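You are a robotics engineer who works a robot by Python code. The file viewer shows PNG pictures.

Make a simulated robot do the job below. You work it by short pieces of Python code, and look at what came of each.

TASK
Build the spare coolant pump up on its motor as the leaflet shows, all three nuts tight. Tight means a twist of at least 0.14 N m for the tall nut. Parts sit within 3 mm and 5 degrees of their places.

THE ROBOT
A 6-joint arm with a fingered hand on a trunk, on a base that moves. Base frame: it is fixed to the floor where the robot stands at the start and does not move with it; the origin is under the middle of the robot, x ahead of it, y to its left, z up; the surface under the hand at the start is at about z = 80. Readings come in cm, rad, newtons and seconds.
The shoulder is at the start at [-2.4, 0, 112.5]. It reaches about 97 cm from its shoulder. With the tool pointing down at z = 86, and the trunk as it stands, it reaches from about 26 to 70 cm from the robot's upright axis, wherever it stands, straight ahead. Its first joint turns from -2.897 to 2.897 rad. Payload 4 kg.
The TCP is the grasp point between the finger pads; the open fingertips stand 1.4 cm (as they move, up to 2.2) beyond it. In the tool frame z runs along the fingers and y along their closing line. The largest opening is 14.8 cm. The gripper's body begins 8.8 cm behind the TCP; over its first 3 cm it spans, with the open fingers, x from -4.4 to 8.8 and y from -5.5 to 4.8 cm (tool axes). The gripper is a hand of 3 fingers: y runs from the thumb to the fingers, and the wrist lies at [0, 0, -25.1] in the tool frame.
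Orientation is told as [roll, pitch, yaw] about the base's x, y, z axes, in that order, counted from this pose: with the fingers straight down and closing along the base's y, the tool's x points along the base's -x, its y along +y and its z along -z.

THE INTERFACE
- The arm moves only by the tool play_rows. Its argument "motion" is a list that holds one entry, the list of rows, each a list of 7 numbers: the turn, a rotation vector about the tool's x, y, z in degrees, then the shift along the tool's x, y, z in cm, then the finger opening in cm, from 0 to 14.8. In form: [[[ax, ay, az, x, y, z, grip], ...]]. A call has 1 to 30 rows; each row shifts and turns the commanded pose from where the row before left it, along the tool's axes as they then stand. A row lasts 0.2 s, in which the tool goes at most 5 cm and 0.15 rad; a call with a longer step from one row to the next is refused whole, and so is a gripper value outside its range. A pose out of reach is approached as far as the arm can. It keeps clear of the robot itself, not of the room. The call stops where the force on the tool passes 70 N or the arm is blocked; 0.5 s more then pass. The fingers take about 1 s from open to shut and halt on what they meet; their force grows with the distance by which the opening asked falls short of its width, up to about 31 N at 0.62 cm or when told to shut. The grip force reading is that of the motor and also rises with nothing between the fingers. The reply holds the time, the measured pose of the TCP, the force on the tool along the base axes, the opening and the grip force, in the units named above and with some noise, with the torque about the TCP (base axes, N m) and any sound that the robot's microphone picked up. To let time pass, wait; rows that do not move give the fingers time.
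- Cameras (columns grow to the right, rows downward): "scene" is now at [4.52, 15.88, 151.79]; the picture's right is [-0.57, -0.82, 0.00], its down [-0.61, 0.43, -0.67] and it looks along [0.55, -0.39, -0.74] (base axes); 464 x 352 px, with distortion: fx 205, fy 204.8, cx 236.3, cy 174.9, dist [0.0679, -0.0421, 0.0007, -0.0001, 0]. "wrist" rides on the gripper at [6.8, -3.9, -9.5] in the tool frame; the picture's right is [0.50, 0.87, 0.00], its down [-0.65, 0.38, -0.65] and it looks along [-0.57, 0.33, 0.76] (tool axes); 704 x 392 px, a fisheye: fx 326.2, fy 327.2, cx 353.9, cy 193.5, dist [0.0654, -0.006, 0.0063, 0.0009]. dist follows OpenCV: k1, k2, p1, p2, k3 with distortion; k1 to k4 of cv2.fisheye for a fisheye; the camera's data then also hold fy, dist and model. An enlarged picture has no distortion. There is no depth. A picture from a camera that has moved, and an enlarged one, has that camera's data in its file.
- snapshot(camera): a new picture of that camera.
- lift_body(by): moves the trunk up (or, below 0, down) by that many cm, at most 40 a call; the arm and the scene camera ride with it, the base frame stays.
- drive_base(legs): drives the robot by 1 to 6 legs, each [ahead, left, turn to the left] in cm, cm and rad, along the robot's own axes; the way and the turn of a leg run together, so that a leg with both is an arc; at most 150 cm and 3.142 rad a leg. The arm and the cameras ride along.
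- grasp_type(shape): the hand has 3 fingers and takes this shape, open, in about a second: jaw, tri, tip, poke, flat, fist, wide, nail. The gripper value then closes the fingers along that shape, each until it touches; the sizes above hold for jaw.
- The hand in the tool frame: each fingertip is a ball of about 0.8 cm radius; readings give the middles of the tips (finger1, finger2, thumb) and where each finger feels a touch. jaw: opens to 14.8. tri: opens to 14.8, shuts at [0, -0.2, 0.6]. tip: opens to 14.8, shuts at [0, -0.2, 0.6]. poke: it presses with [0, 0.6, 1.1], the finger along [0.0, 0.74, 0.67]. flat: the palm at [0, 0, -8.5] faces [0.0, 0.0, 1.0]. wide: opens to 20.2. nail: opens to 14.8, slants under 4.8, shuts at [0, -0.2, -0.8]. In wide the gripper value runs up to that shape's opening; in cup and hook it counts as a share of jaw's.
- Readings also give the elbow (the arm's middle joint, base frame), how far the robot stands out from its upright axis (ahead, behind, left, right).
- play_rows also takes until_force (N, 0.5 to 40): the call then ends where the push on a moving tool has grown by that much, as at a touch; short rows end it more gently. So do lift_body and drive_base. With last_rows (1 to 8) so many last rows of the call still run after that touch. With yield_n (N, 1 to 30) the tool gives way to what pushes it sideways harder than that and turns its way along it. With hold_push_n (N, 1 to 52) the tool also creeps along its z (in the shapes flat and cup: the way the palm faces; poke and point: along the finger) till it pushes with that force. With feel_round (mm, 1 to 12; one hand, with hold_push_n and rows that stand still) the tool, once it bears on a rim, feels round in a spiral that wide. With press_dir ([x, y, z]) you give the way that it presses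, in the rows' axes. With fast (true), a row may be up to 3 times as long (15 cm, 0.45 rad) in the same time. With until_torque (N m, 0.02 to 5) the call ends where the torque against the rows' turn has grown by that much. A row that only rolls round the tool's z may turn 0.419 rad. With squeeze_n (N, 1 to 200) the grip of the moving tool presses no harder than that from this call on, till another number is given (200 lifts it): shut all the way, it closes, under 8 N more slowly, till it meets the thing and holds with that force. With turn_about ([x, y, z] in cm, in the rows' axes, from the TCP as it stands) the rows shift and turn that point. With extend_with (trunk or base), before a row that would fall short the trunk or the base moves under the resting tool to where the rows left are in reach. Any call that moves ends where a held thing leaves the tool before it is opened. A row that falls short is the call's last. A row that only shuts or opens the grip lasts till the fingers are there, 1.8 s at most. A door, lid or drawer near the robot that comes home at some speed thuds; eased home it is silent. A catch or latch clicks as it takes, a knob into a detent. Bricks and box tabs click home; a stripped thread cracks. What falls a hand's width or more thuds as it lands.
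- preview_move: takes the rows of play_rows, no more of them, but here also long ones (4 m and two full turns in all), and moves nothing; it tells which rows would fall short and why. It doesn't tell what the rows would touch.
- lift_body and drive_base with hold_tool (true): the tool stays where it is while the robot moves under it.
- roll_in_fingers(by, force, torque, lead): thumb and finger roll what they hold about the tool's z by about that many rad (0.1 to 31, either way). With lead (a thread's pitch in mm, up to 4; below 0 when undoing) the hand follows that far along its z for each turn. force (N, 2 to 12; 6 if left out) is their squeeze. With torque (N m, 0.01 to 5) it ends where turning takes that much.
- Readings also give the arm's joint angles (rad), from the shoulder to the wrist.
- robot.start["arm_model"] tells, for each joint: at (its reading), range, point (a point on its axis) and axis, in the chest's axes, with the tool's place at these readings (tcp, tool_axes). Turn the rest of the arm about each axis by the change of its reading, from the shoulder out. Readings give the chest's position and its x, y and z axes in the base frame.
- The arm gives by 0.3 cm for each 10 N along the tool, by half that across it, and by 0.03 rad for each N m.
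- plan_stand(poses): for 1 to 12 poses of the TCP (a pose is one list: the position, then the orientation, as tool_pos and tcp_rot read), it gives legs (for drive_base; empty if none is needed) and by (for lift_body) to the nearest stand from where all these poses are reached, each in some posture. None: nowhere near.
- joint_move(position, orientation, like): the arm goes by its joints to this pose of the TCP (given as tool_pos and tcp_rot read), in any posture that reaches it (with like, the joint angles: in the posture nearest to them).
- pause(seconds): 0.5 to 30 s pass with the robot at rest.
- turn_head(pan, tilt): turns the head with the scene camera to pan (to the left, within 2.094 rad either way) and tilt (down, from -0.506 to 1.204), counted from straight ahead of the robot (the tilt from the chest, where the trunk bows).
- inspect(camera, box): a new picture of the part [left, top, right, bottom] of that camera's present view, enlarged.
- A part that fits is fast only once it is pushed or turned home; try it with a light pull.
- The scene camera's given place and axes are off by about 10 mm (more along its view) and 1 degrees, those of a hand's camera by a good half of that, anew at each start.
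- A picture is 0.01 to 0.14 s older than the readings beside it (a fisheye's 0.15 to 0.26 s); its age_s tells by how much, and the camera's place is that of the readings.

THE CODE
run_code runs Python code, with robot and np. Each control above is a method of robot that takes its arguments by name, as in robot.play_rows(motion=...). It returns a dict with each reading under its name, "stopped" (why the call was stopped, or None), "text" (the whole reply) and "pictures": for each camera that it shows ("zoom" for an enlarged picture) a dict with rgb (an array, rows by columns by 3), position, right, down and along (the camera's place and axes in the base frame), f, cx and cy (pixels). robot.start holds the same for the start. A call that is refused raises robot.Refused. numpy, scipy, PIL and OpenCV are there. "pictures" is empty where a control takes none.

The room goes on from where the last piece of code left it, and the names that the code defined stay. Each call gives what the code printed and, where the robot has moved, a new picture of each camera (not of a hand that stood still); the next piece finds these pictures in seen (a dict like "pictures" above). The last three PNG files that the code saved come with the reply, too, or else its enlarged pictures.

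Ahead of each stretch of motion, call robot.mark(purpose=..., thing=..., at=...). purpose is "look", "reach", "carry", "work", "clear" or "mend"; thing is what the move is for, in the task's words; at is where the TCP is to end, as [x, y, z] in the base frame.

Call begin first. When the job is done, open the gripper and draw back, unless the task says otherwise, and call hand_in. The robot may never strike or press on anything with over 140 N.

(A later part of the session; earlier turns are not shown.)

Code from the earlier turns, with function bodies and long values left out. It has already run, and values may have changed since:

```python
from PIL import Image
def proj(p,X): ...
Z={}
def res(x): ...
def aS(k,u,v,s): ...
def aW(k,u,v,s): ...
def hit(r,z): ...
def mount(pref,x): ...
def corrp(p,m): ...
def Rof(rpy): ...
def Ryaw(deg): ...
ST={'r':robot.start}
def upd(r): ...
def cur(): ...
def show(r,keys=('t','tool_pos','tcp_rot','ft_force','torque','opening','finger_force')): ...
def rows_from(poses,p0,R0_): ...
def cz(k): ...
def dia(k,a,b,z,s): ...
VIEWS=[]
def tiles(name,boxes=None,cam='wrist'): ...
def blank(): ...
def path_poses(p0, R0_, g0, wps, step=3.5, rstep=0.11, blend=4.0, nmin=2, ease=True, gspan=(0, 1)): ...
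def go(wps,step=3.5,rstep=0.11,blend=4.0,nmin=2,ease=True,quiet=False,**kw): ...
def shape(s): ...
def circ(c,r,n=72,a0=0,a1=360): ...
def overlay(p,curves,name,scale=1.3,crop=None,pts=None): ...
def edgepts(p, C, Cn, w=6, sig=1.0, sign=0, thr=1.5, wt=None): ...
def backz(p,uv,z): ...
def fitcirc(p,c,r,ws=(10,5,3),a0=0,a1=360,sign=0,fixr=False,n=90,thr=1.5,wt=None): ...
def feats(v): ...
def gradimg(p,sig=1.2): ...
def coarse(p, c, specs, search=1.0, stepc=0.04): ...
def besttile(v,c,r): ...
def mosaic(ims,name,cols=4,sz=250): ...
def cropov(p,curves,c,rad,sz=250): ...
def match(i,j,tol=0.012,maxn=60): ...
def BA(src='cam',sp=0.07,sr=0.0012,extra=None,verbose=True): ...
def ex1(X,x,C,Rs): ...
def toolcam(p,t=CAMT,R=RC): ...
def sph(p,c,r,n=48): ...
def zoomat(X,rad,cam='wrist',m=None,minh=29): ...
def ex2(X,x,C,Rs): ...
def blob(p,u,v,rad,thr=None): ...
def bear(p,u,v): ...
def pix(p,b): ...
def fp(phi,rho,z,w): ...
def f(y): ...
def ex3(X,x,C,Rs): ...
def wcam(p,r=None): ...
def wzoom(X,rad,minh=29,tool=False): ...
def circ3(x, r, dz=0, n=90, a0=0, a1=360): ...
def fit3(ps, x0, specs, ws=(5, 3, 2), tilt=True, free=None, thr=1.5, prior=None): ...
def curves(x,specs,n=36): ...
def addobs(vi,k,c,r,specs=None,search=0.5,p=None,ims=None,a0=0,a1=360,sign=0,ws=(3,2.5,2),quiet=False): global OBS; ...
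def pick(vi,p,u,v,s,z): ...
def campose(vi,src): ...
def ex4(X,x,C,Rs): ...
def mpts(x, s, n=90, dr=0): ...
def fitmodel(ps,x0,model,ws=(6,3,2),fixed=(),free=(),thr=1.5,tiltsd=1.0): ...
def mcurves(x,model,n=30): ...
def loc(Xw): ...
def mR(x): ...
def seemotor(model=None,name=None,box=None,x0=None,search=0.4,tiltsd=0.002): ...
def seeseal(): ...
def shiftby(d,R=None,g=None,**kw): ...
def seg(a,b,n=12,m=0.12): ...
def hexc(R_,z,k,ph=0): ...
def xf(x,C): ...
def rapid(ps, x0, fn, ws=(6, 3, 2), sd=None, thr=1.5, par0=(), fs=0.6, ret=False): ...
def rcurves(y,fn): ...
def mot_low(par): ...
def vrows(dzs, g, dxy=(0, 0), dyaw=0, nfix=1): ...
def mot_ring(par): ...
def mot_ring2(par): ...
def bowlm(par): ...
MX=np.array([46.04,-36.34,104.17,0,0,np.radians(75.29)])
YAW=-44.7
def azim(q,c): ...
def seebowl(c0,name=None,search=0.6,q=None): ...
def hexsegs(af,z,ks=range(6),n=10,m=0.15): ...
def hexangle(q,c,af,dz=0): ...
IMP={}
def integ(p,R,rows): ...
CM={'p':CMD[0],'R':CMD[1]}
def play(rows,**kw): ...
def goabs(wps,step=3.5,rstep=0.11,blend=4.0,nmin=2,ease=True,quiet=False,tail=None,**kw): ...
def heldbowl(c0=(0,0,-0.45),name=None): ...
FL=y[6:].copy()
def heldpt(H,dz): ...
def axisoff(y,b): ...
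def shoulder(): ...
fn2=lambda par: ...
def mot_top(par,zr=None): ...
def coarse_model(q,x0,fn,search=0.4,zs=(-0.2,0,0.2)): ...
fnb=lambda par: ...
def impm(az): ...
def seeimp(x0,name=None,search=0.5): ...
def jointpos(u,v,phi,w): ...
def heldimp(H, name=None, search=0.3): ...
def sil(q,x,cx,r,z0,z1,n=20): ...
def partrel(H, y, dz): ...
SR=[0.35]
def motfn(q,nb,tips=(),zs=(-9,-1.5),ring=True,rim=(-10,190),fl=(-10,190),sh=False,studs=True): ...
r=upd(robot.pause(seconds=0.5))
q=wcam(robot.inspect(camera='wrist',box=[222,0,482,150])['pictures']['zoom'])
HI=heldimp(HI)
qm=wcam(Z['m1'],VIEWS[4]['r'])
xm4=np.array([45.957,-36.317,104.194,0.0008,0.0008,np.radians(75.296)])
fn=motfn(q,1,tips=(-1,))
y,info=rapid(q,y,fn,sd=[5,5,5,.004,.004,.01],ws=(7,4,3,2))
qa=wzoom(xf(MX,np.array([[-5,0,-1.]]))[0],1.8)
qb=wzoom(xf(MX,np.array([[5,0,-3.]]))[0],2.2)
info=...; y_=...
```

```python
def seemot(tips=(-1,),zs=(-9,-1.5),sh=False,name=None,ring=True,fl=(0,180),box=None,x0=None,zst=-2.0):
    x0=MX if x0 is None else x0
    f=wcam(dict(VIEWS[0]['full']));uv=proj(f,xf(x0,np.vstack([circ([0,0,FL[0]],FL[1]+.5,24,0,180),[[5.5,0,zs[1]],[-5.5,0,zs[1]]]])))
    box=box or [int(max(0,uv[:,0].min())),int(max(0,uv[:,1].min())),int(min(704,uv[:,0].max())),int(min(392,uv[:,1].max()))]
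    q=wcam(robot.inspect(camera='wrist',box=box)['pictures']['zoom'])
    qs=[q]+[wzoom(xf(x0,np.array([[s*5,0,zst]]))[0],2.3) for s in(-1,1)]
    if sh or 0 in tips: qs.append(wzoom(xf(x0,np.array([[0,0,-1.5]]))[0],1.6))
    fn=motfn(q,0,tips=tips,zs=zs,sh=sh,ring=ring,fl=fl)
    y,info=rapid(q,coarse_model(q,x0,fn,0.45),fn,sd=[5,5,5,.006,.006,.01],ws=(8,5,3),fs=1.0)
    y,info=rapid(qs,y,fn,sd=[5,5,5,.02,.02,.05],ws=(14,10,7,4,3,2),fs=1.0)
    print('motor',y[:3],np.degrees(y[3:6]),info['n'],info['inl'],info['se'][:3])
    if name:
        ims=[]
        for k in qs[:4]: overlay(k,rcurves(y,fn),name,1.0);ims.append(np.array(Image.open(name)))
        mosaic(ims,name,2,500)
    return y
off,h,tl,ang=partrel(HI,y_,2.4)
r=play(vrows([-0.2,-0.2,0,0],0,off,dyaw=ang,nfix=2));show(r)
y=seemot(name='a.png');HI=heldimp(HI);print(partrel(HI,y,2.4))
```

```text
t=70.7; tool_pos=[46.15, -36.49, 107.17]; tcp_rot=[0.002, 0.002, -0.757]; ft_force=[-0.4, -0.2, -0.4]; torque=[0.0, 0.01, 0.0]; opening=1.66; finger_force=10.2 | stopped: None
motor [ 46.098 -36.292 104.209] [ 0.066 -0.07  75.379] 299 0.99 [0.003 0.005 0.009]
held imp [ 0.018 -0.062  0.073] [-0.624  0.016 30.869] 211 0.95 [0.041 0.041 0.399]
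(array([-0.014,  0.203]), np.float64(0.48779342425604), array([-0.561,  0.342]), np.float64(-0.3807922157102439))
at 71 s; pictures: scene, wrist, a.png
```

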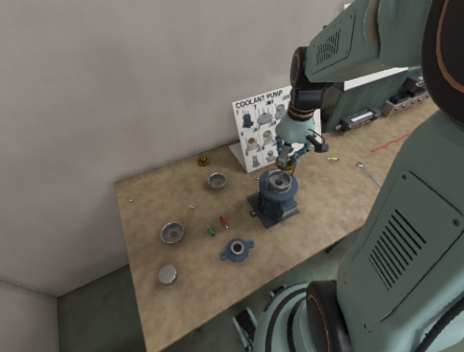

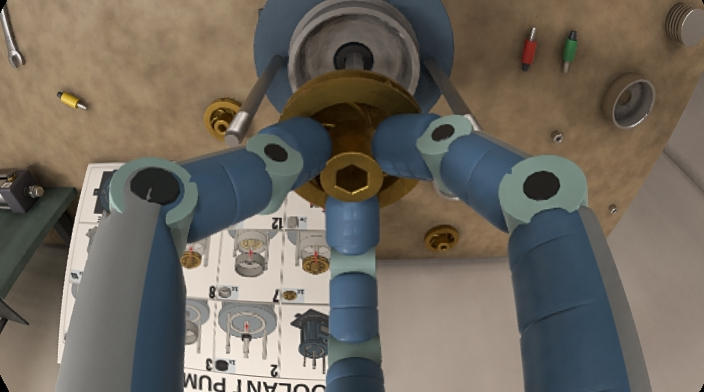

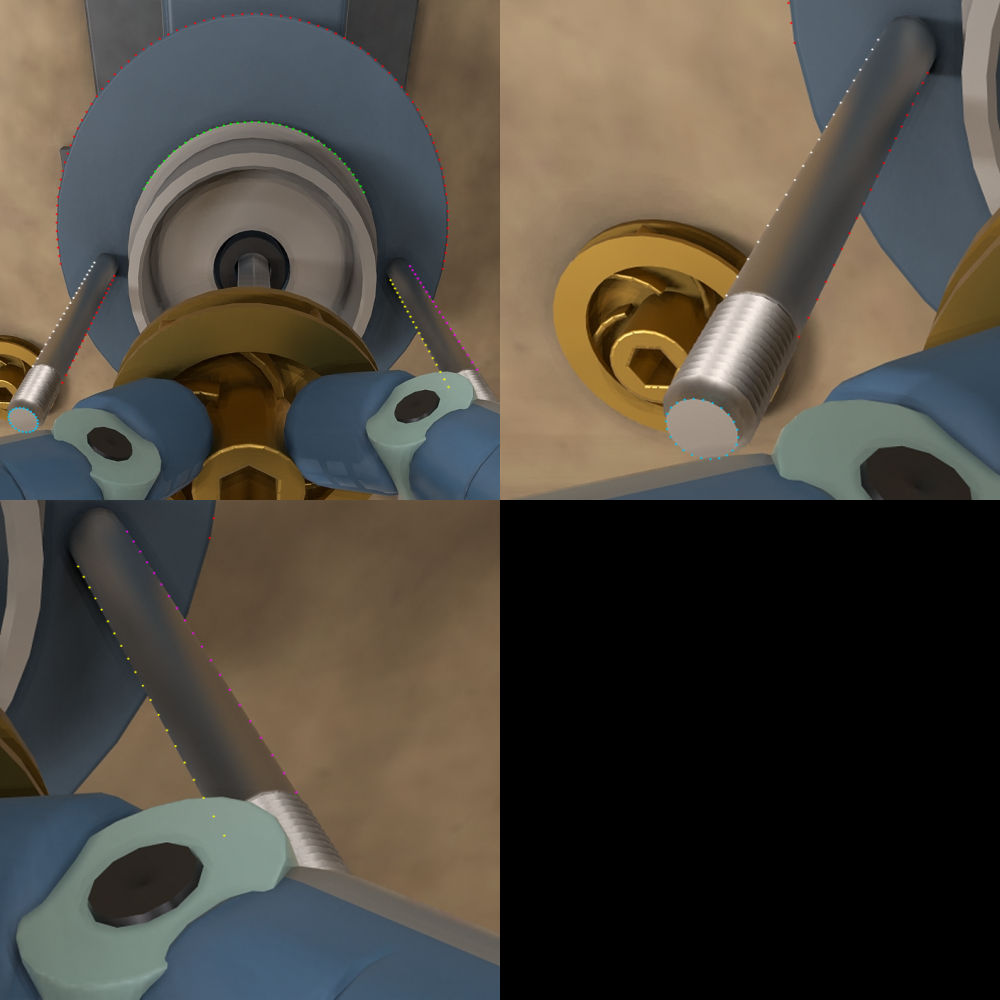

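```python
ERR=[]
def trueerr(y):
    p,R=cur();t=p+(MX[:3]-y[:3]);ERR.append((t-CM['p'],p-CM['p']));print('true-cmd',t-CM['p'],'read-cmd',p-CM['p'])
trueerr(y)
r=play(vrows([-0.12,-0.12,0,0],0,(-0.01,0.16),dyaw=-0.2,nfix=2));show(r)
y=seemot();HI=heldimp(HI);print(partrel(HI,y,2.4));trueerr(y);blank()
```

```text
true-cmd [ 0.095  0.06  -0.069] read-cmd [ 0.153  0.108 -0.03 ]
t=71.6; tool_pos=[46.16, -36.27, 106.98]; tcp_rot=[0.002, 0.002, -0.757]; ft_force=[0.3, 0.2, -1.0]; torque=[0.0, 0.01, 0.02]; opening=1.66; finger_force=10.1 | stopped: None
motor [ 46.191 -36.252 104.206] [ 0.118 -0.069 75.363] 292 0.98 [0.003 0.005 0.009]
held imp [ 0.022 -0.055  0.073] [-0.587  0.016 30.228] 207 0.95 [0.041 0.042 0.402]
(array([0.069, 0.017]), np.float64(0.30127929288154576), array([-0.482,  0.318]), np.float64(-1.0376282674520212))
true-cmd [ 0.022  0.081 -0.015] read-cmd [0.173 0.169 0.02 ]
at 72 s; pictures: scene, wrist, z.png
```

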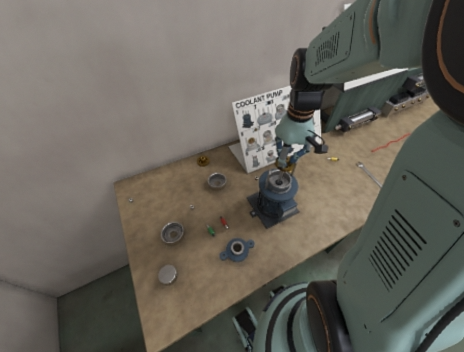

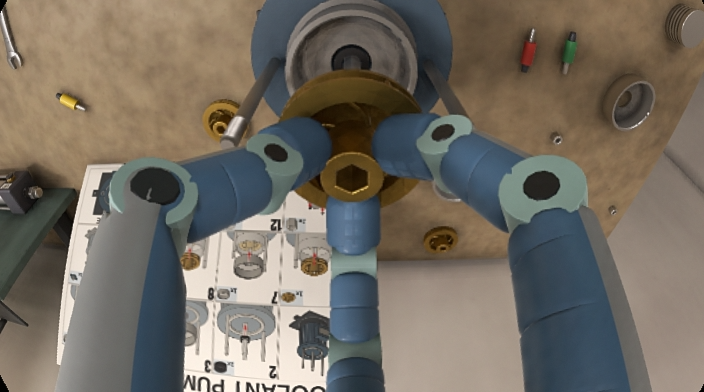

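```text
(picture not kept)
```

```python
r=play(vrows([-0.15]*4+[-0.3]*3+[0,0],0,(0.05,0.015),dyaw=-0.6,nfix=2),until_force=3);show(r)
y=seemot(tips=(),zs=(-9,-2.2),zst=-3.5,name='a.png');HI=heldimp(HI,'b.png');print(partrel(HI,y,2.4));trueerr(y)
```

```text
t=73.6; tool_pos=[46.11, -36.38, 105.37]; tcp_rot=[0.001, 0.002, -0.766]; ft_force=[-0.7, -0.6, -2.0]; torque=[0.02, 0.0, 0.0]; opening=1.66; finger_force=9.8 | stopped: None
motor [ 46.07  -36.325 104.167] [ 0.084 -0.075 75.383] 257 0.99 [0.004 0.008 0.011]
held imp [ 0.019 -0.061  0.076] [-0.586  0.016 30.504] 213 0.89 [0.042 0.042 0.442]
(array([0.003, 0.065]), np.float64(-1.2731433202571623), array([-0.471,  0.276]), np.float64(-0.2259044440289415))
true-cmd [ 0.042  0.033 -0.087] read-cmd [ 0.073  0.048 -0.09 ]
at 74 s; pictures: scene, wrist, a.png, b.png
```

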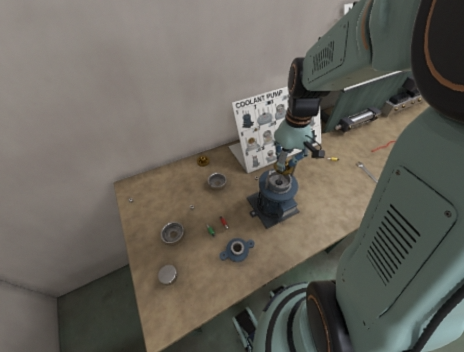

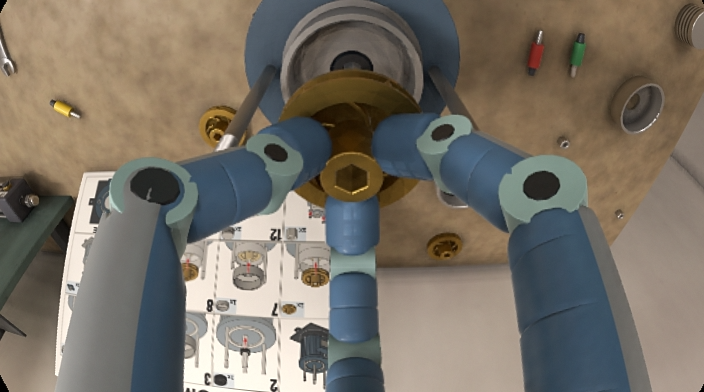

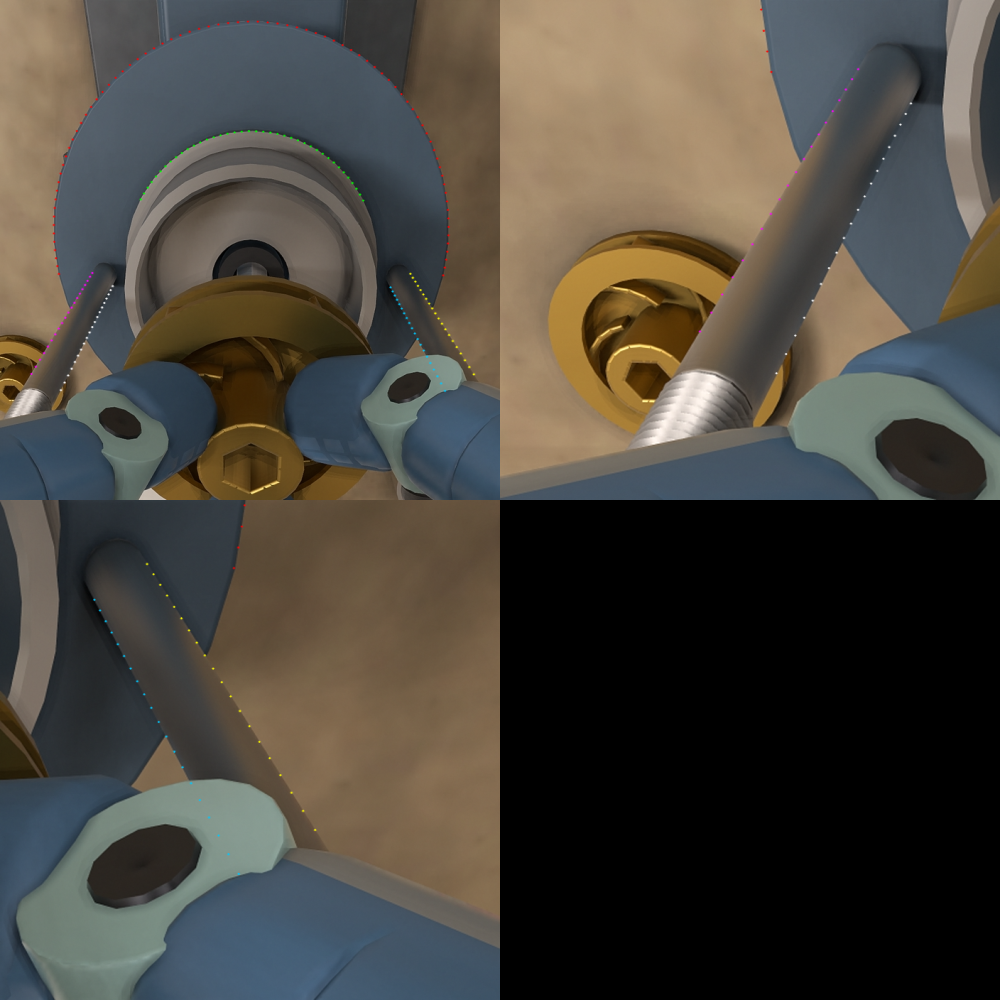

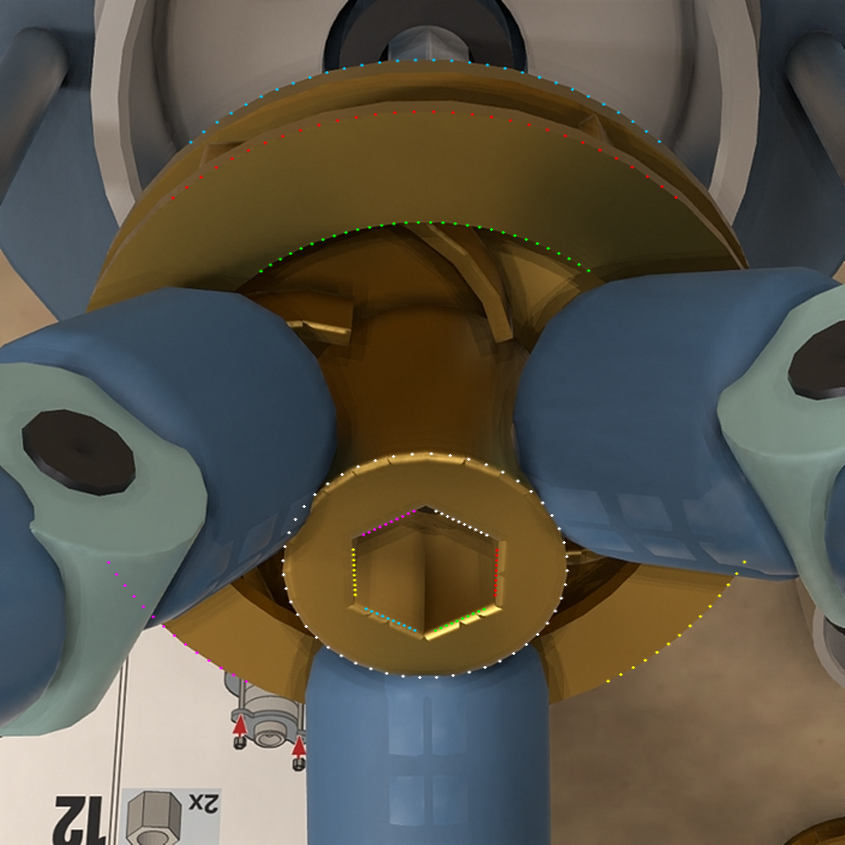

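```python
robot.mark(purpose='carry',thing='first impeller',at=[*MX[:2],98.4])
r=play(vrows([-0.12]*7+[-0.25]*2+[-0.4]*14,0,(0.0,0.055),nfix=2),until_force=5);show(r);print(r.get('touch'))
```

```text
t=78.6; tool_pos=[46.12, -36.36, 98.5]; tcp_rot=[0.001, 0.002, -0.766]; ft_force=[0.5, -0.4, -0.8]; torque=[0.02, 0.02, 0.0]; opening=1.67; finger_force=10.3 | stopped: None
[[1.01, 0.44, 0.62], [-0.92, 0.48, 0.66], [0.18, -1.15, 0.55]]
at 79 s; pictures: scene, wrist
```

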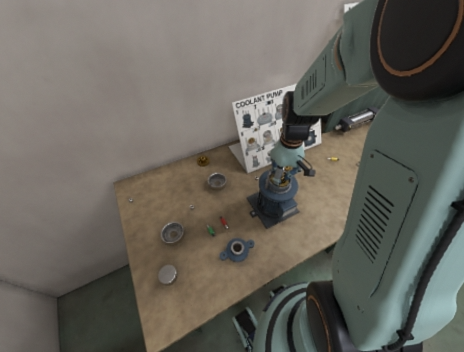

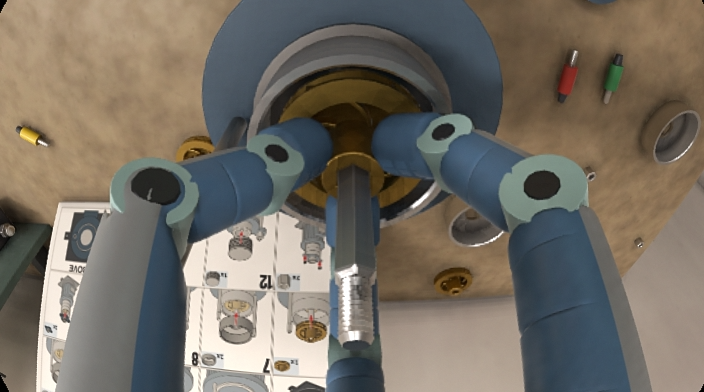

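```python
r=play(vrows([-0.1]*3,0),until_force=3);show(r)
robot.mark(purpose='clear',thing='first impeller',at=[*MX[:2],108.5])
r=play([[0,0,0,0,0,0,2.6]]);show(r);print(r.get('touch'))
def checkimp(k,name=None):
    q=wzoom(xf(MX,np.array([[0,0,-8.8+2.4*k-1]]))[0],4.6);q2=wzoom(MX[:3]-[0,0,1.8],1.6)
    y=seemot(tips=(),zs=(-9,-7.5),zst=-8,sh=True,fl=(15,165))
    fn=lambda par:[circ([0,0,par[0]-1.4],2.9,30,55,125),circ([0,0,par[0]-1.4],2.1,30,55,125),circ([0,0,par[0]],1.05,30,10,170)]
    y2,info=rapid(q,y,fn,par0=[-8.8+2.4*k],sd=[.02,.02,.0001,.0001,.0001,.0001],ws=(10,6,3,2));print('hub top',y2[6],'expected',-8.82+2.4*k,info['inl'])
    if name: overlay(q,rcurves(y2,fn),name,1.2)
checkimp(1,'a.png')
```

```text
t=80.0; tool_pos=[46.2, -36.39, 98.37]; tcp_rot=[0.001, 0.001, -0.765]; ft_force=[-0.7, 0.2, 0.2]; torque=[0.02, -0.03, 0.05]; opening=1.69; finger_force=9.6 | stopped: stopped in row 3: the force on the tool changed by as much as was asked; the commanded pose now lies on the row's line, as far along as the tool got
t=81.3; tool_pos=[46.22, -36.4, 98.37]; tcp_rot=[0.002, 0.001, -0.766]; ft_force=[0.3, 0.7, 1.1]; torque=[0.02, -0.03, 0.0]; opening=2.59; finger_force=0.1 | stopped: None
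None
motor [ 46.17  -36.311 104.242] [ 0.103 -0.041 75.537] 215 0.97 [0.014 0.004 0.008]
hub top -6.374979721149412 expected -6.42 0.98
at 81 s; pictures: scene, wrist, a.png
```

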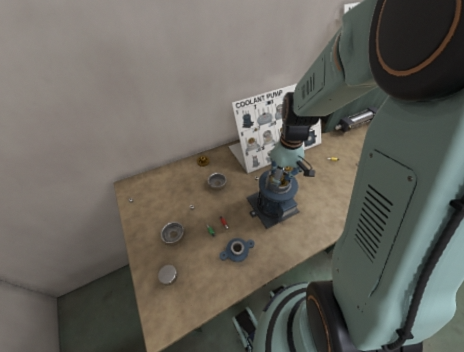

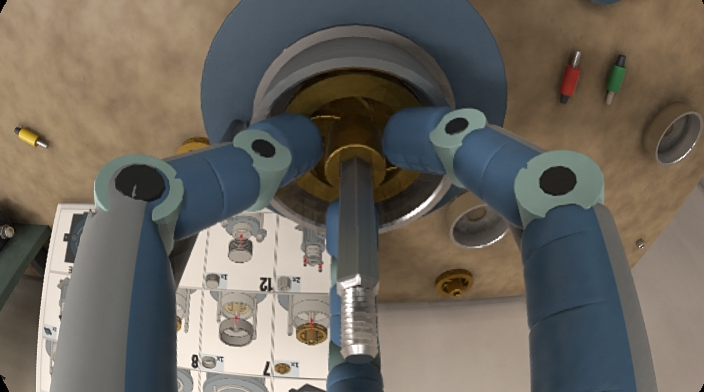

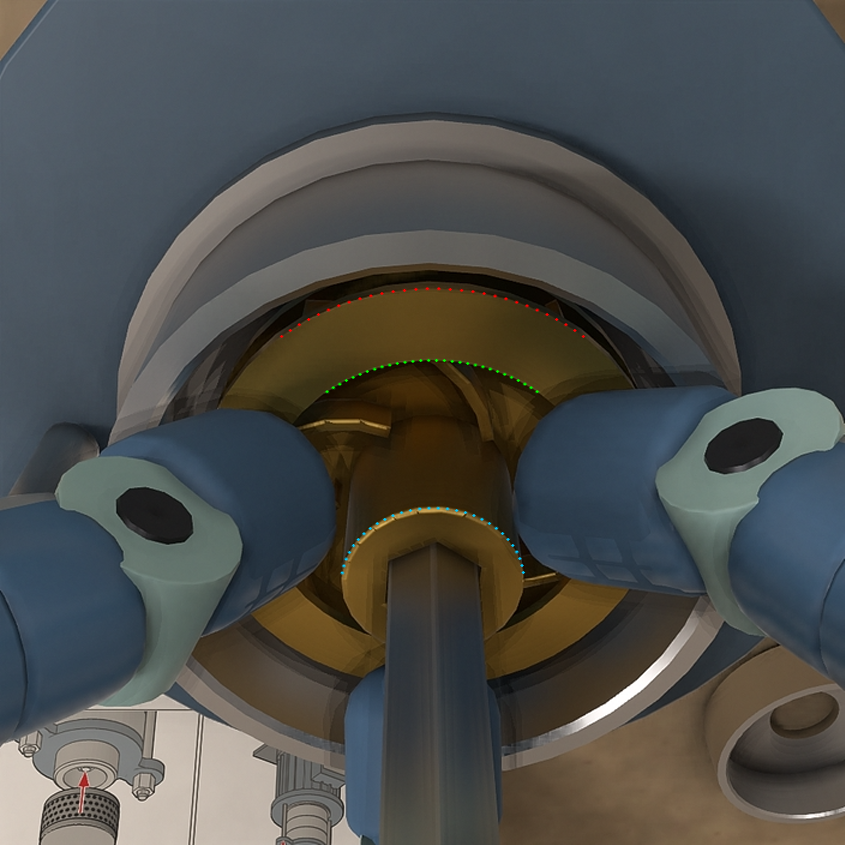

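```python
STILL=lambda g,n=1:[[0,0,0,0,0,0,g]]*n
p=CM['p']
r=goabs([([*p[:2],102],None,2.6),([*p[:2],108.5],Ryaw(YAW),4)],step=3,blend=0.1)
robot.mark(purpose='reach',thing='second bowl',at=[68.55,-26.97,82.2])
r=goabs([([60,-30.5,108.5],None,7),([68.55,-26.97,97],None,9.4),([68.55,-26.97,82.25],None,9.4)],blend=5,tail=STILL(9.4))
yb=seebowl([68.55,-26.97,82.7]);print(yb[:3]-cur()[0])
```

```text
t=82.9; tool_pos=[46.13, -36.31, 108.48]; tcp_rot=[0.0, -0.004, -0.784]; ft_force=[0.2, -0.5, 0.4]; torque=[-0.02, -0.01, -0.01]; opening=4.06; finger_force=0.0 | stopped: None
t=86.3; tool_pos=[68.3, -26.99, 81.87]; tcp_rot=[-0.002, -0.002, -0.784]; ft_force=[0.3, 0.5, 0.1]; torque=[0.05, -0.02, -0.02]; opening=9.31; finger_force=0.0 | stopped: None
bowl [ 68.404 -26.906  82.576] [ 0.023 -0.092] 218 1.0
[0.104 0.084 0.706]
at 86 s; pictures: scene, wrist, 307_zoom.png
```

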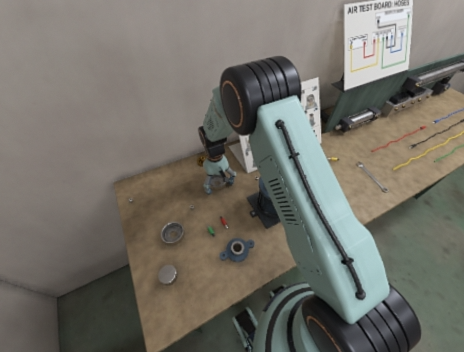

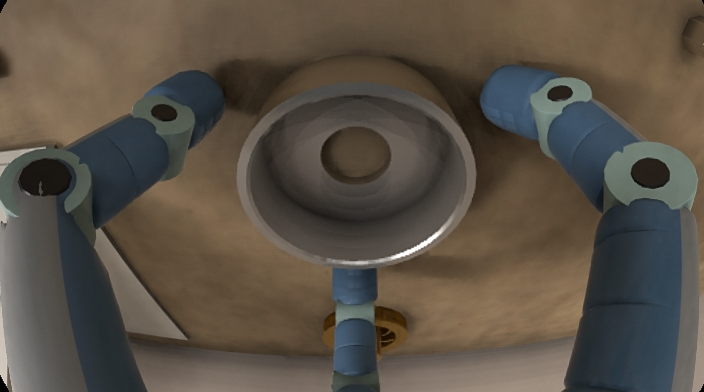

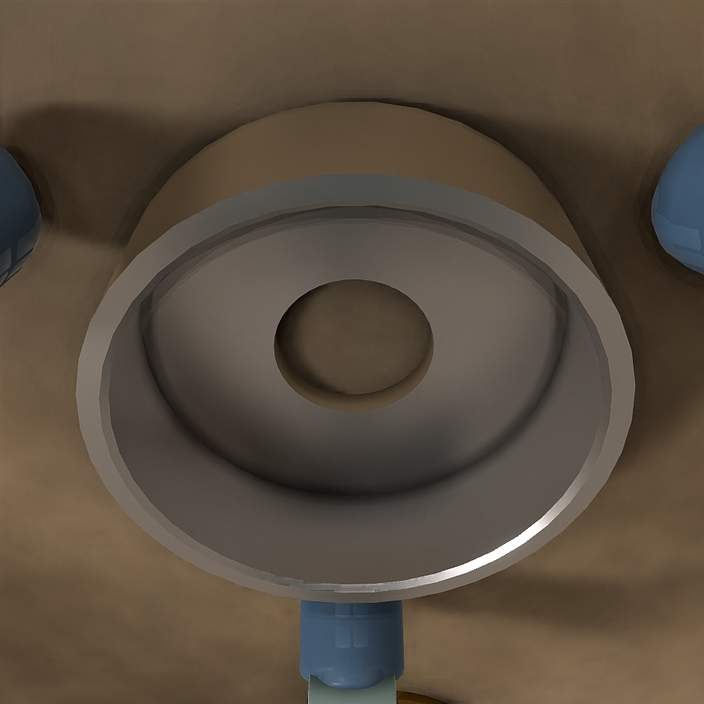

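```python
r=play([[0,0,0,0,0,0,0]],squeeze_n=10);show(r);print(r.get('touch'))
HB=heldbowl((0,0,-0.7))
robot.mark(purpose='carry',thing='second bowl',at=[*MX[:2],99.2])
p=CM['p'];r=goabs([(p+[0,0,4],None,0),([64,-29,109],Ryaw(YAW),0),([*MX[:2],109.3],None,0),([*MX[:2],107.3],None,0)],blend=4,tail=STILL(0))
HB=heldbowl(HB[:3])
y=seemot(tips=(),zs=(-9,-5),zst=-6,fl=(0,180),name='a.png');b=heldpt(HB,2.4);off=axisoff(y,b);print(off,b[2]-y[2]);trueerr(y)
```

```text
t=87.8; tool_pos=[68.28, -26.99, 81.85]; tcp_rot=[-0.002, -0.002, -0.784]; ft_force=[0.3, -0.1, 0.1]; torque=[-0.01, 0.04, -0.02]; opening=7.02; finger_force=9.7 | stopped: None
[[3.18, 2.07, 0.57], [-3.27, 1.94, 0.5], [0.06, -3.59, 0.51]]
held bowl [-0.089  0.141 -0.798] [-0.182  0.126] 250 1.0
t=91.4; tool_pos=[46.03, -36.24, 107.29]; tcp_rot=[0.001, 0.001, -0.783]; ft_force=[1.0, 0.1, -2.4]; torque=[-0.01, -0.01, -0.02]; opening=6.91; finger_force=9.7 | stopped: None
held bowl [-0.086  0.15  -0.784] [-0.471  0.536] 240 0.98
motor [ 46.088 -36.345 103.902] [ 0.199 -0.011 75.446] 264 0.98 [0.008 0.012 0.01 ]
[-0.107 -0.19 ] 1.7716258808578402
true-cmd [-0.058  0.105  0.258] read-cmd [-0.01  0.1  -0.01]
at 91 s; pictures: scene, wrist, a.png
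```

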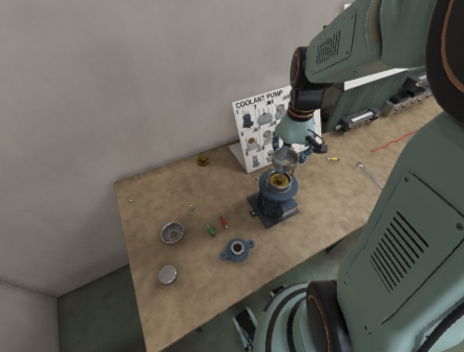

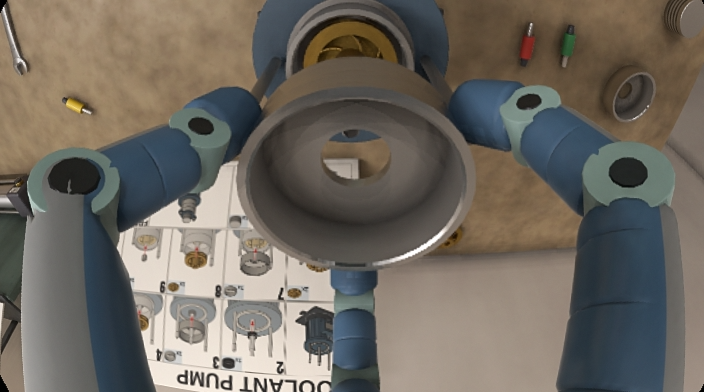

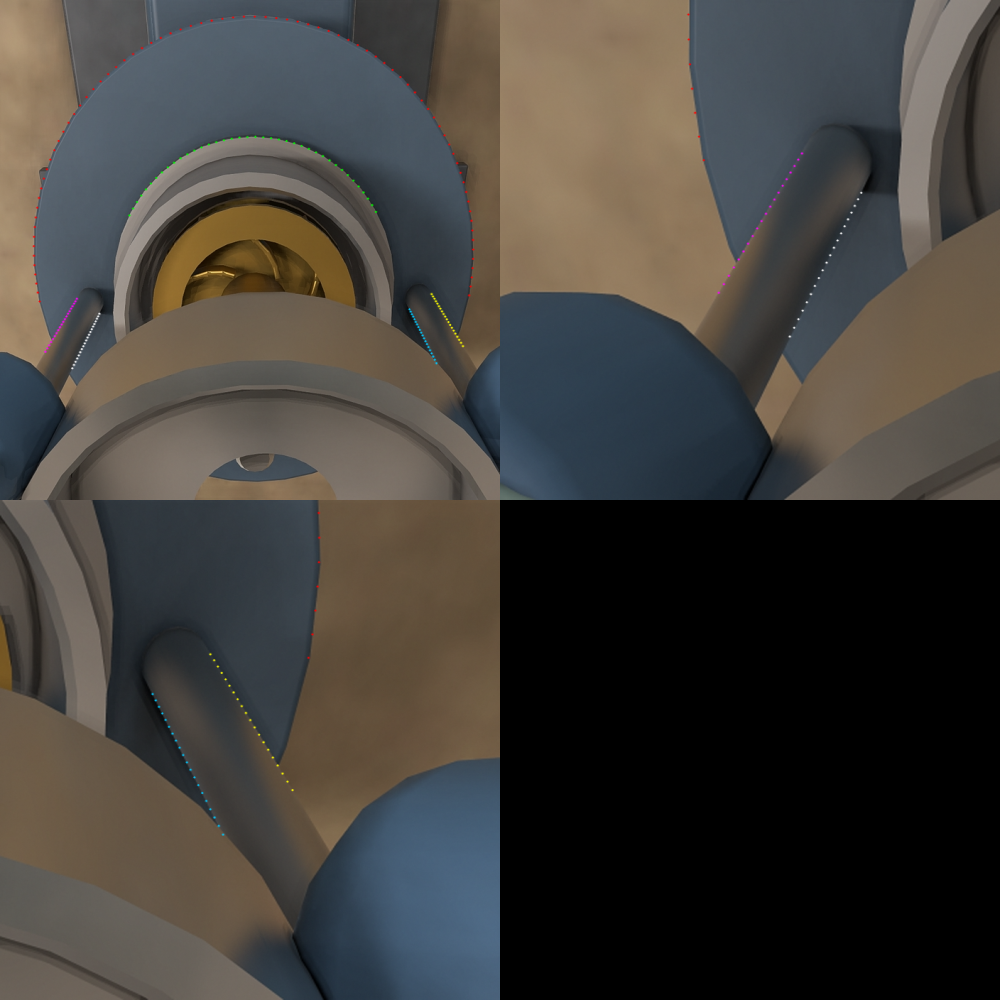

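```python
def descend(dz,g,off=(0,0),row=0.5,dyaw=0,uf=4,still=1):
    n=max(2,int(np.ceil(-dz/row)));r=play(vrows([dz/n]*n+[0]*still,g,off,dyaw,nfix=min(3,n)),until_force=uf);show(r);return r
r=descend(-7.3,0,off+0.5*ERR[-1][0][:2])
HB=heldbowl(HB[:3])
y=seemot(tips=(0,),zs=(-4.0,-1.2),zst=-2.5,fl=(10,170),sh=True,name='a.png');b=heldpt(HB,2.4);off=axisoff(y,b);print(off,b[2]-y[2]+6.77);trueerr(y)
```

```text
t=94.8; tool_pos=[45.78, -36.43, 99.9]; tcp_rot=[-0.001, 0.001, -0.783]; ft_force=[-0.8, -1.1, -3.1]; torque=[0.01, -0.02, 0.0]; opening=6.9; finger_force=10.3 | stopped: None
held bowl [-0.095  0.171 -0.775] [-0.403  0.518] 232 1.0
motor [ 46.006 -36.328 104.17 ] [ 0.105 -0.02  75.324] 361 0.96 [0.002 0.001 0.002]
[0.046 0.032] 0.8741612804358319
true-cmd [-0.09   0.045 -0.101] read-cmd [-0.124  0.058 -0.1  ]
at 95 s; pictures: scene, wrist, a.png
```

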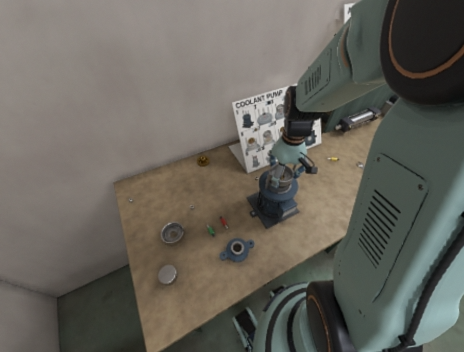

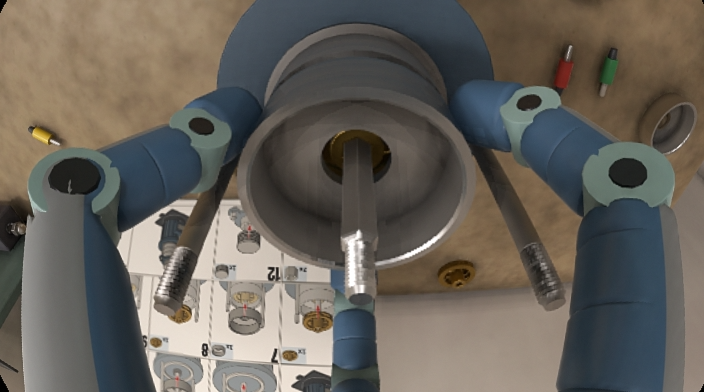

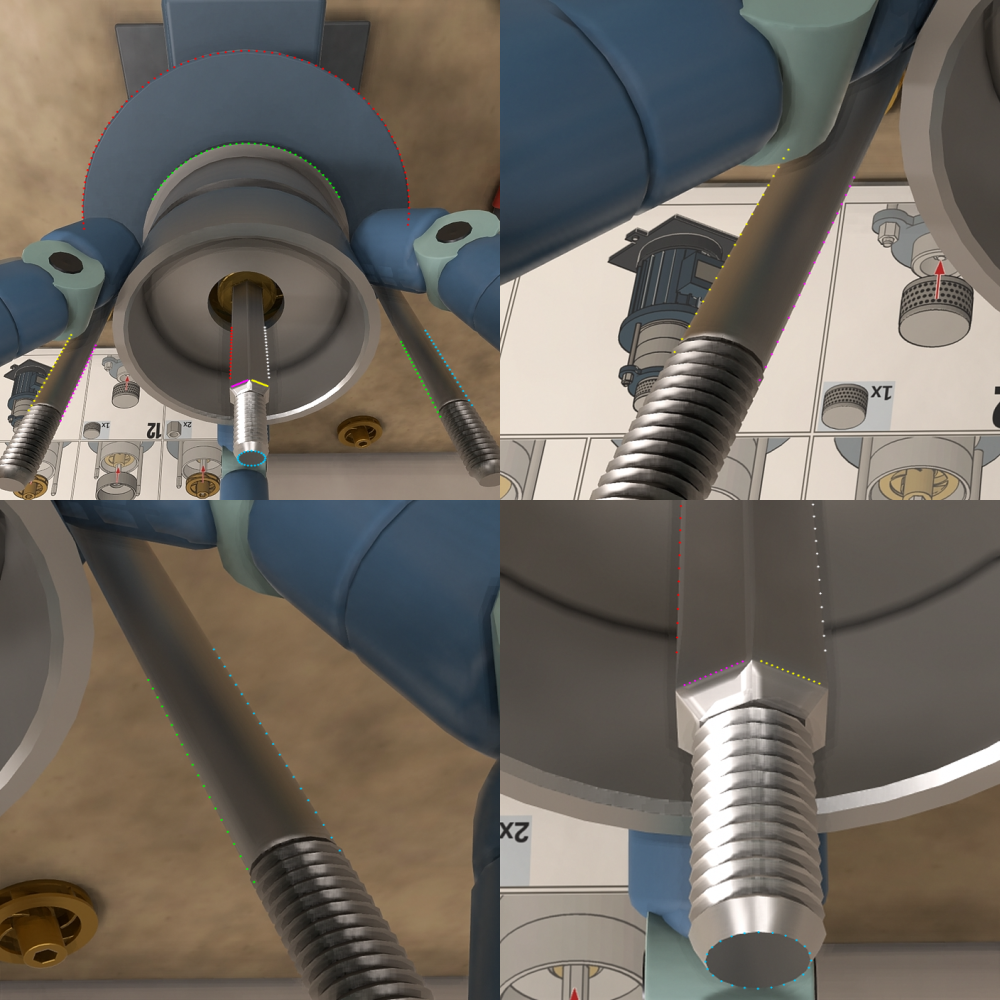

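```python
r=play(vrows([-0.2]*2+[-0.12]*8,0,off*0.7,nfix=2),until_force=5);show(r)
HB=heldbowl(HB[:3])
y=seemot(tips=(0,),zs=(-3.5,-1.2),zst=-2.5,fl=(15,165),sh=True);b=heldpt(HB,2.4);off=axisoff(y,b);gap=b[2]-y[2]+6.77;print(off,gap)
blank()
```

```text
t=97.0; tool_pos=[45.86, -36.49, 99.12]; tcp_rot=[-0.001, -0.001, -0.783]; ft_force=[0.2, 0.7, -2.1]; torque=[-0.01, -0.06, 0.01]; opening=6.94; finger_force=9.8 | stopped: stopped in row 8: the force on the tool changed by as much as was asked; the commanded pose now lies on the row's line, as far along as the tool got
held bowl [-0.085  0.2   -0.798] [-0.016  0.349] 230 0.96
motor [ 46.006 -36.415 104.279] [ 0.09  -0.014 75.302] 365 0.98 [0.002 0.001 0.002]
[-0.044 -0.004] 0.009221210624634324
at 97 s; pictures: scene, wrist, z.png
```

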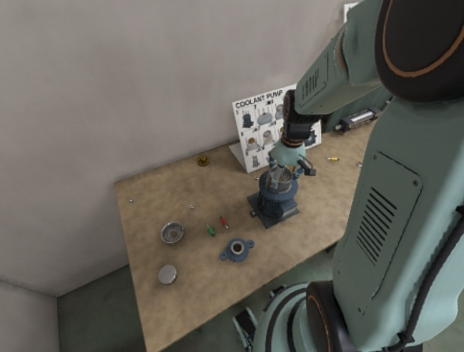

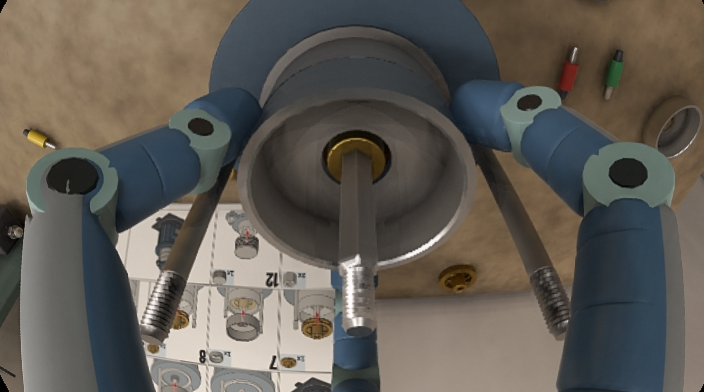

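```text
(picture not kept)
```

```python
robot.mark(purpose='clear',thing='second bowl',at=[*MX[:2],108.5])
r=play([[0,0,0,0,0,0,9.0]]);show(r)
p=CM['p'];r=goabs([([*p[:2],108.5],Ryaw(YAW),9.0)],step=3)
I3=IMP['i3'];Y3=YAW+(np.degrees(I3[5])+60-45.29);print(Y3)
robot.mark(purpose='reach',thing='second impeller',at=[*I3[:2],82.5])
r=goabs([([51.5,-51,108.5],Ryaw(-34),5),([*I3[:2],98],Ryaw(Y3),3.4),([*I3[:2],84.2],None,3.4)],blend=4,tail=STILL(3.4))
yi=seeimp(I3,'a.png');print(yi[:3]-cur()[0],cur()[0]-CM['p'])
```

```text
t=98.0; tool_pos=[45.86, -36.5, 99.13]; tcp_rot=[-0.001, -0.001, -0.783]; ft_force=[0.0, 0.3, -0.4]; torque=[-0.02, -0.03, 0.0]; opening=8.93; finger_force=0.0 | stopped: None
t=99.6; tool_pos=[45.83, -36.25, 108.61]; tcp_rot=[-0.001, -0.001, -0.783]; ft_force=[0.2, -1.0, 0.6]; torque=[-0.04, -0.03, 0.02]; opening=8.99; finger_force=0.0 | stopped: None
-16.21892329182233
t=102.7; tool_pos=[53.66, -54.32, 84.26]; tcp_rot=[0.001, -0.004, -0.29]; ft_force=[-0.1, 0.6, -0.1]; torque=[0.01, 0.0, 0.02]; opening=3.31; finger_force=0.0 | stopped: None
imp [ 53.694 -54.349  82.278] [-0.013 -0.074 13.419] 200 0.92
[ 0.034 -0.029 -1.982] [-0.081  0.042  0.06 ]
at 103 s; pictures: scene, wrist, a.png
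```

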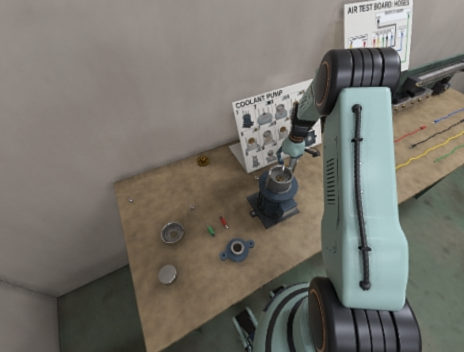

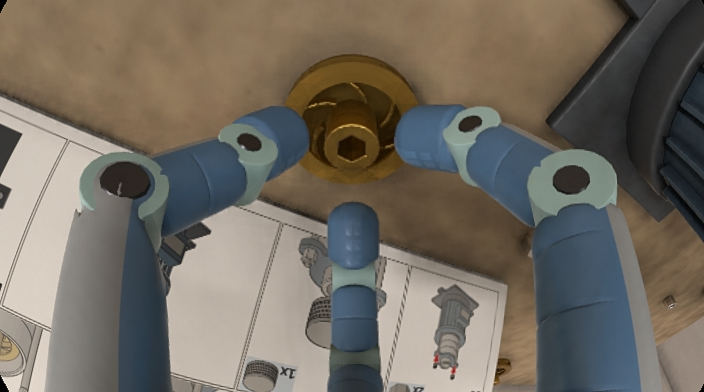

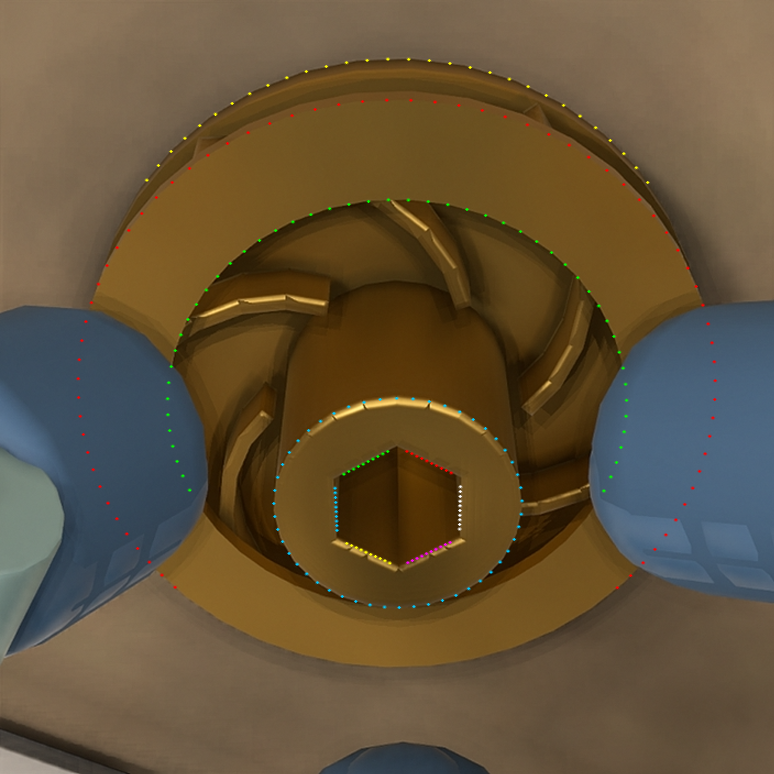

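```python
d=yi[:3]-cur()[0]
r=play(vrows([-0.5,-0.6,-0.4,-0.2,d[2]+1.7+0.16],3.4,d[:2],nfix=2));show(r)
r=play([[0,0,0,0,0,0,0]],squeeze_n=10);show(r);print(r.get('touch'))
HI=heldimp([0,0,0.15,0,0,np.radians(30)])
def overshaft(H,dz,h,yaw):
    R=Ryaw(yaw);o=R@xf(H,np.array([[0,0,dz]]))[0];return MX[:3]+[0,0,h]-o
Yp=YAW+(np.degrees(HI[5])-30);t=overshaft(HI,2.4,0.55,Yp);print(t,Yp)
robot.mark(purpose='carry',thing='second impeller',at=list(t))
p=CM['p'];r=goabs([(p+[0,0,5],None,0),([52.5,-52,109.5],Ryaw(-32),0),([*t[:2],109.5],Ryaw(Yp),0),([*t[:2],t[2]+0.6],None,0)],blend=4,tail=[[0,0,0,0,0,0.3,0]]*2+STILL(0,2))
y=seemot(name='a.png');HI=heldimp(HI);print(partrel(HI,y,2.4));trueerr(y)
```

```text
t=103.9; tool_pos=[53.76, -54.39, 82.55]; tcp_rot=[0.0, -0.004, -0.29]; ft_force=[-0.4, 0.1, 3.4]; torque=[0.06, 0.01, 0.01]; opening=3.34; finger_force=0.0 | stopped: None
t=104.8; tool_pos=[53.79, -54.39, 82.33]; tcp_rot=[-0.001, -0.004, -0.291]; ft_force=[-0.5, -0.2, 1.2]; torque=[0.01, 0.04, -0.01]; opening=1.62; finger_force=3.7 | stopped: None
[[0.97, 0.52, 0.58], [-0.92, 0.53, 0.65], [0.1, -1.07, 0.71]]
held imp [0.08  0.085 0.094] [-0.187  0.253 30.093] 220 0.96 [0.038 0.038 0.399]
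[ 46.04  -36.47  107.214] -44.606633489846715
t=108.9; tool_pos=[45.87, -36.44, 107.16]; tcp_rot=[-0.002, 0.001, -0.775]; ft_force=[-0.1, -0.4, -1.6]; torque=[0.01, 0.02, -0.07]; opening=1.78; finger_force=9.7 | stopped: None
motor [ 46.001 -36.435 104.231] [-0.055 -0.055 75.253] 279 0.98 [0.003 0.005 0.009]
held imp [ 0.044  0.029 -0.132] [-1.036 -1.001  9.958] 187 0.89 [0.048 0.041 0.419]
(array([ 0.086, -0.046]), np.float64(0.661090741389927), array([-0.053,  1.264]), np.float64(-20.377931143278374))
true-cmd [-0.131  0.124 -0.115] read-cmd [-0.17   0.03  -0.054]
at 109 s; pictures: scene, wrist, a.png
```

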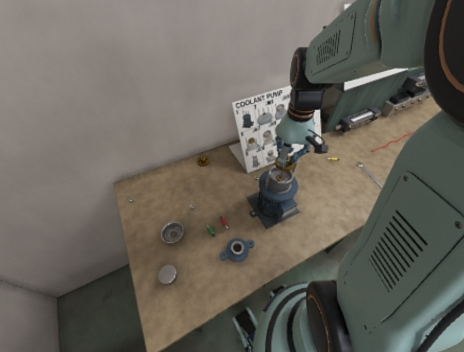

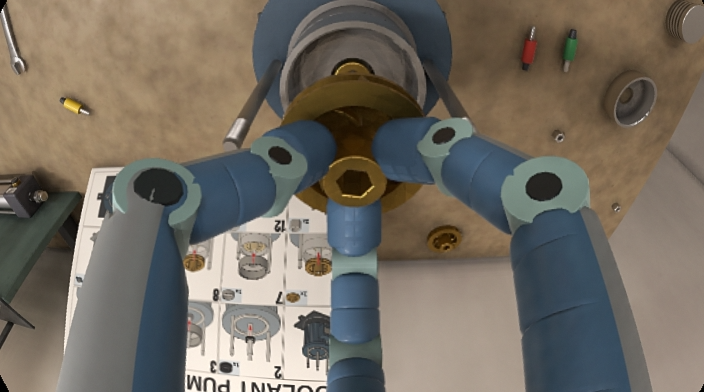

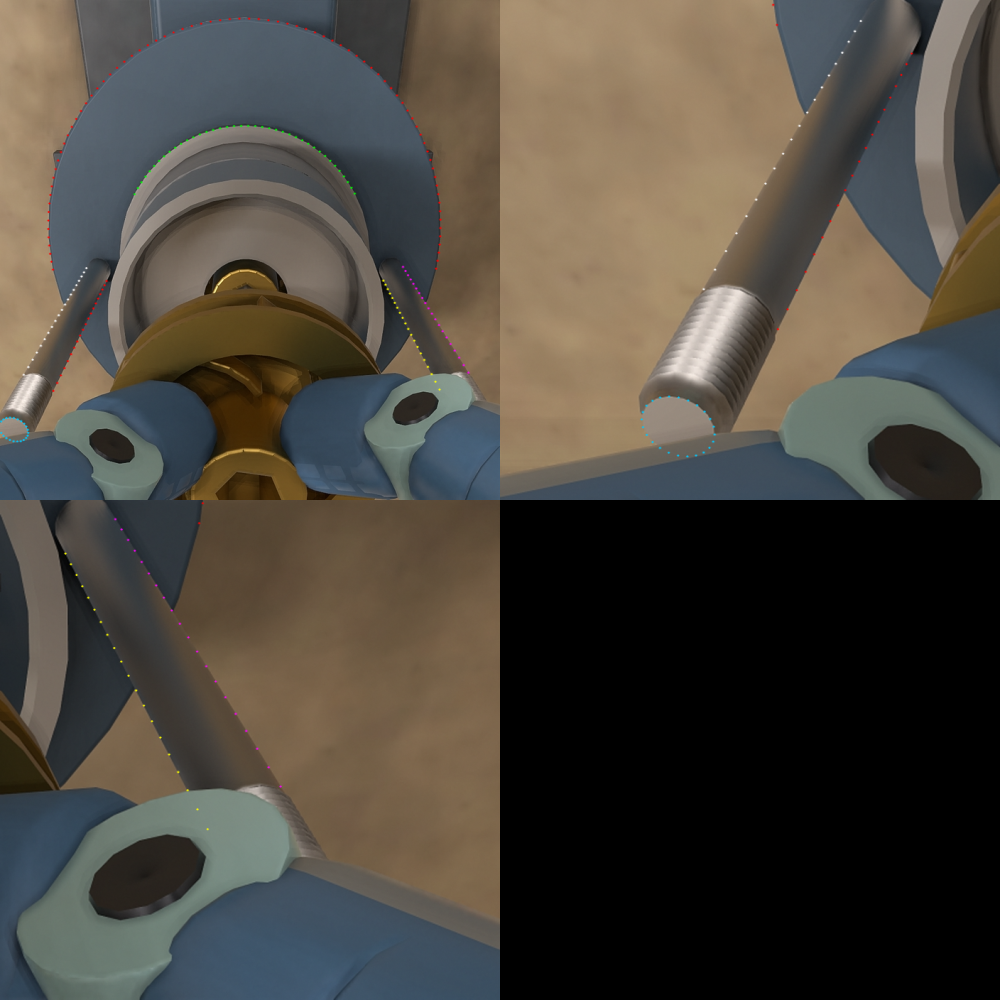

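```python
HI=heldimp(HI,'a.png');print(partrel(HI,y,2.4));print(ST['r']['text'])
```

```text
held imp [ 0.044  0.03  -0.135] [-1.037 -0.977 10.011] 210 0.9 [0.041 0.043 0.429]
(array([ 0.086, -0.047]), np.float64(0.6644229049604746), array([-0.071,  1.247]), np.float64(-20.325750150201415))
t: 108.9
tool_pos: [45.87, -36.44, 107.16]
tcp_rot: [-0.002, 0.001, -0.775]
ft_force: [-0.1, -0.4, -1.6]
mean force: [0.32, 0.0, -1.15]
torque: [0.01, 0.02, -0.07]
opening: 1.78
finger_force: 9.7
shape: tip
fingertips: [[1.28, 0.75, 0.48], [-1.32, 0.83, 0.52], [-0.03, -1.46, 0.49]]
touch: [[0.9, 0.53, 0.53], [-0.74, 0.52, 0.5], [-0.13, -1.0, 0.49]]
joint angles: [0.438, 0.005, 0.0, 2.065, 0.068, 0.955, -1.518]
elbow: [23.06, -16.38, 149.02]
joints allow a turn about the tool's z of: [4.538, -1.396]
trunk travel left (down, up): [-27.5, 4.2]
robot x, y, heading: [17.35, -13.32, -0.249]
stands out: [39.0, 27.8, 35.7, 26.0]
chest position: [12.14, -12.03, 112.88]
chest axes: [[0.9613, -0.2416, -0.1323], [0.2437, 0.9698, 0.0], [0.1283, -0.0322, 0.9912]]
head pan, tilt: [-0.497, 0.901]
at 109 s; pictures: a.png
```

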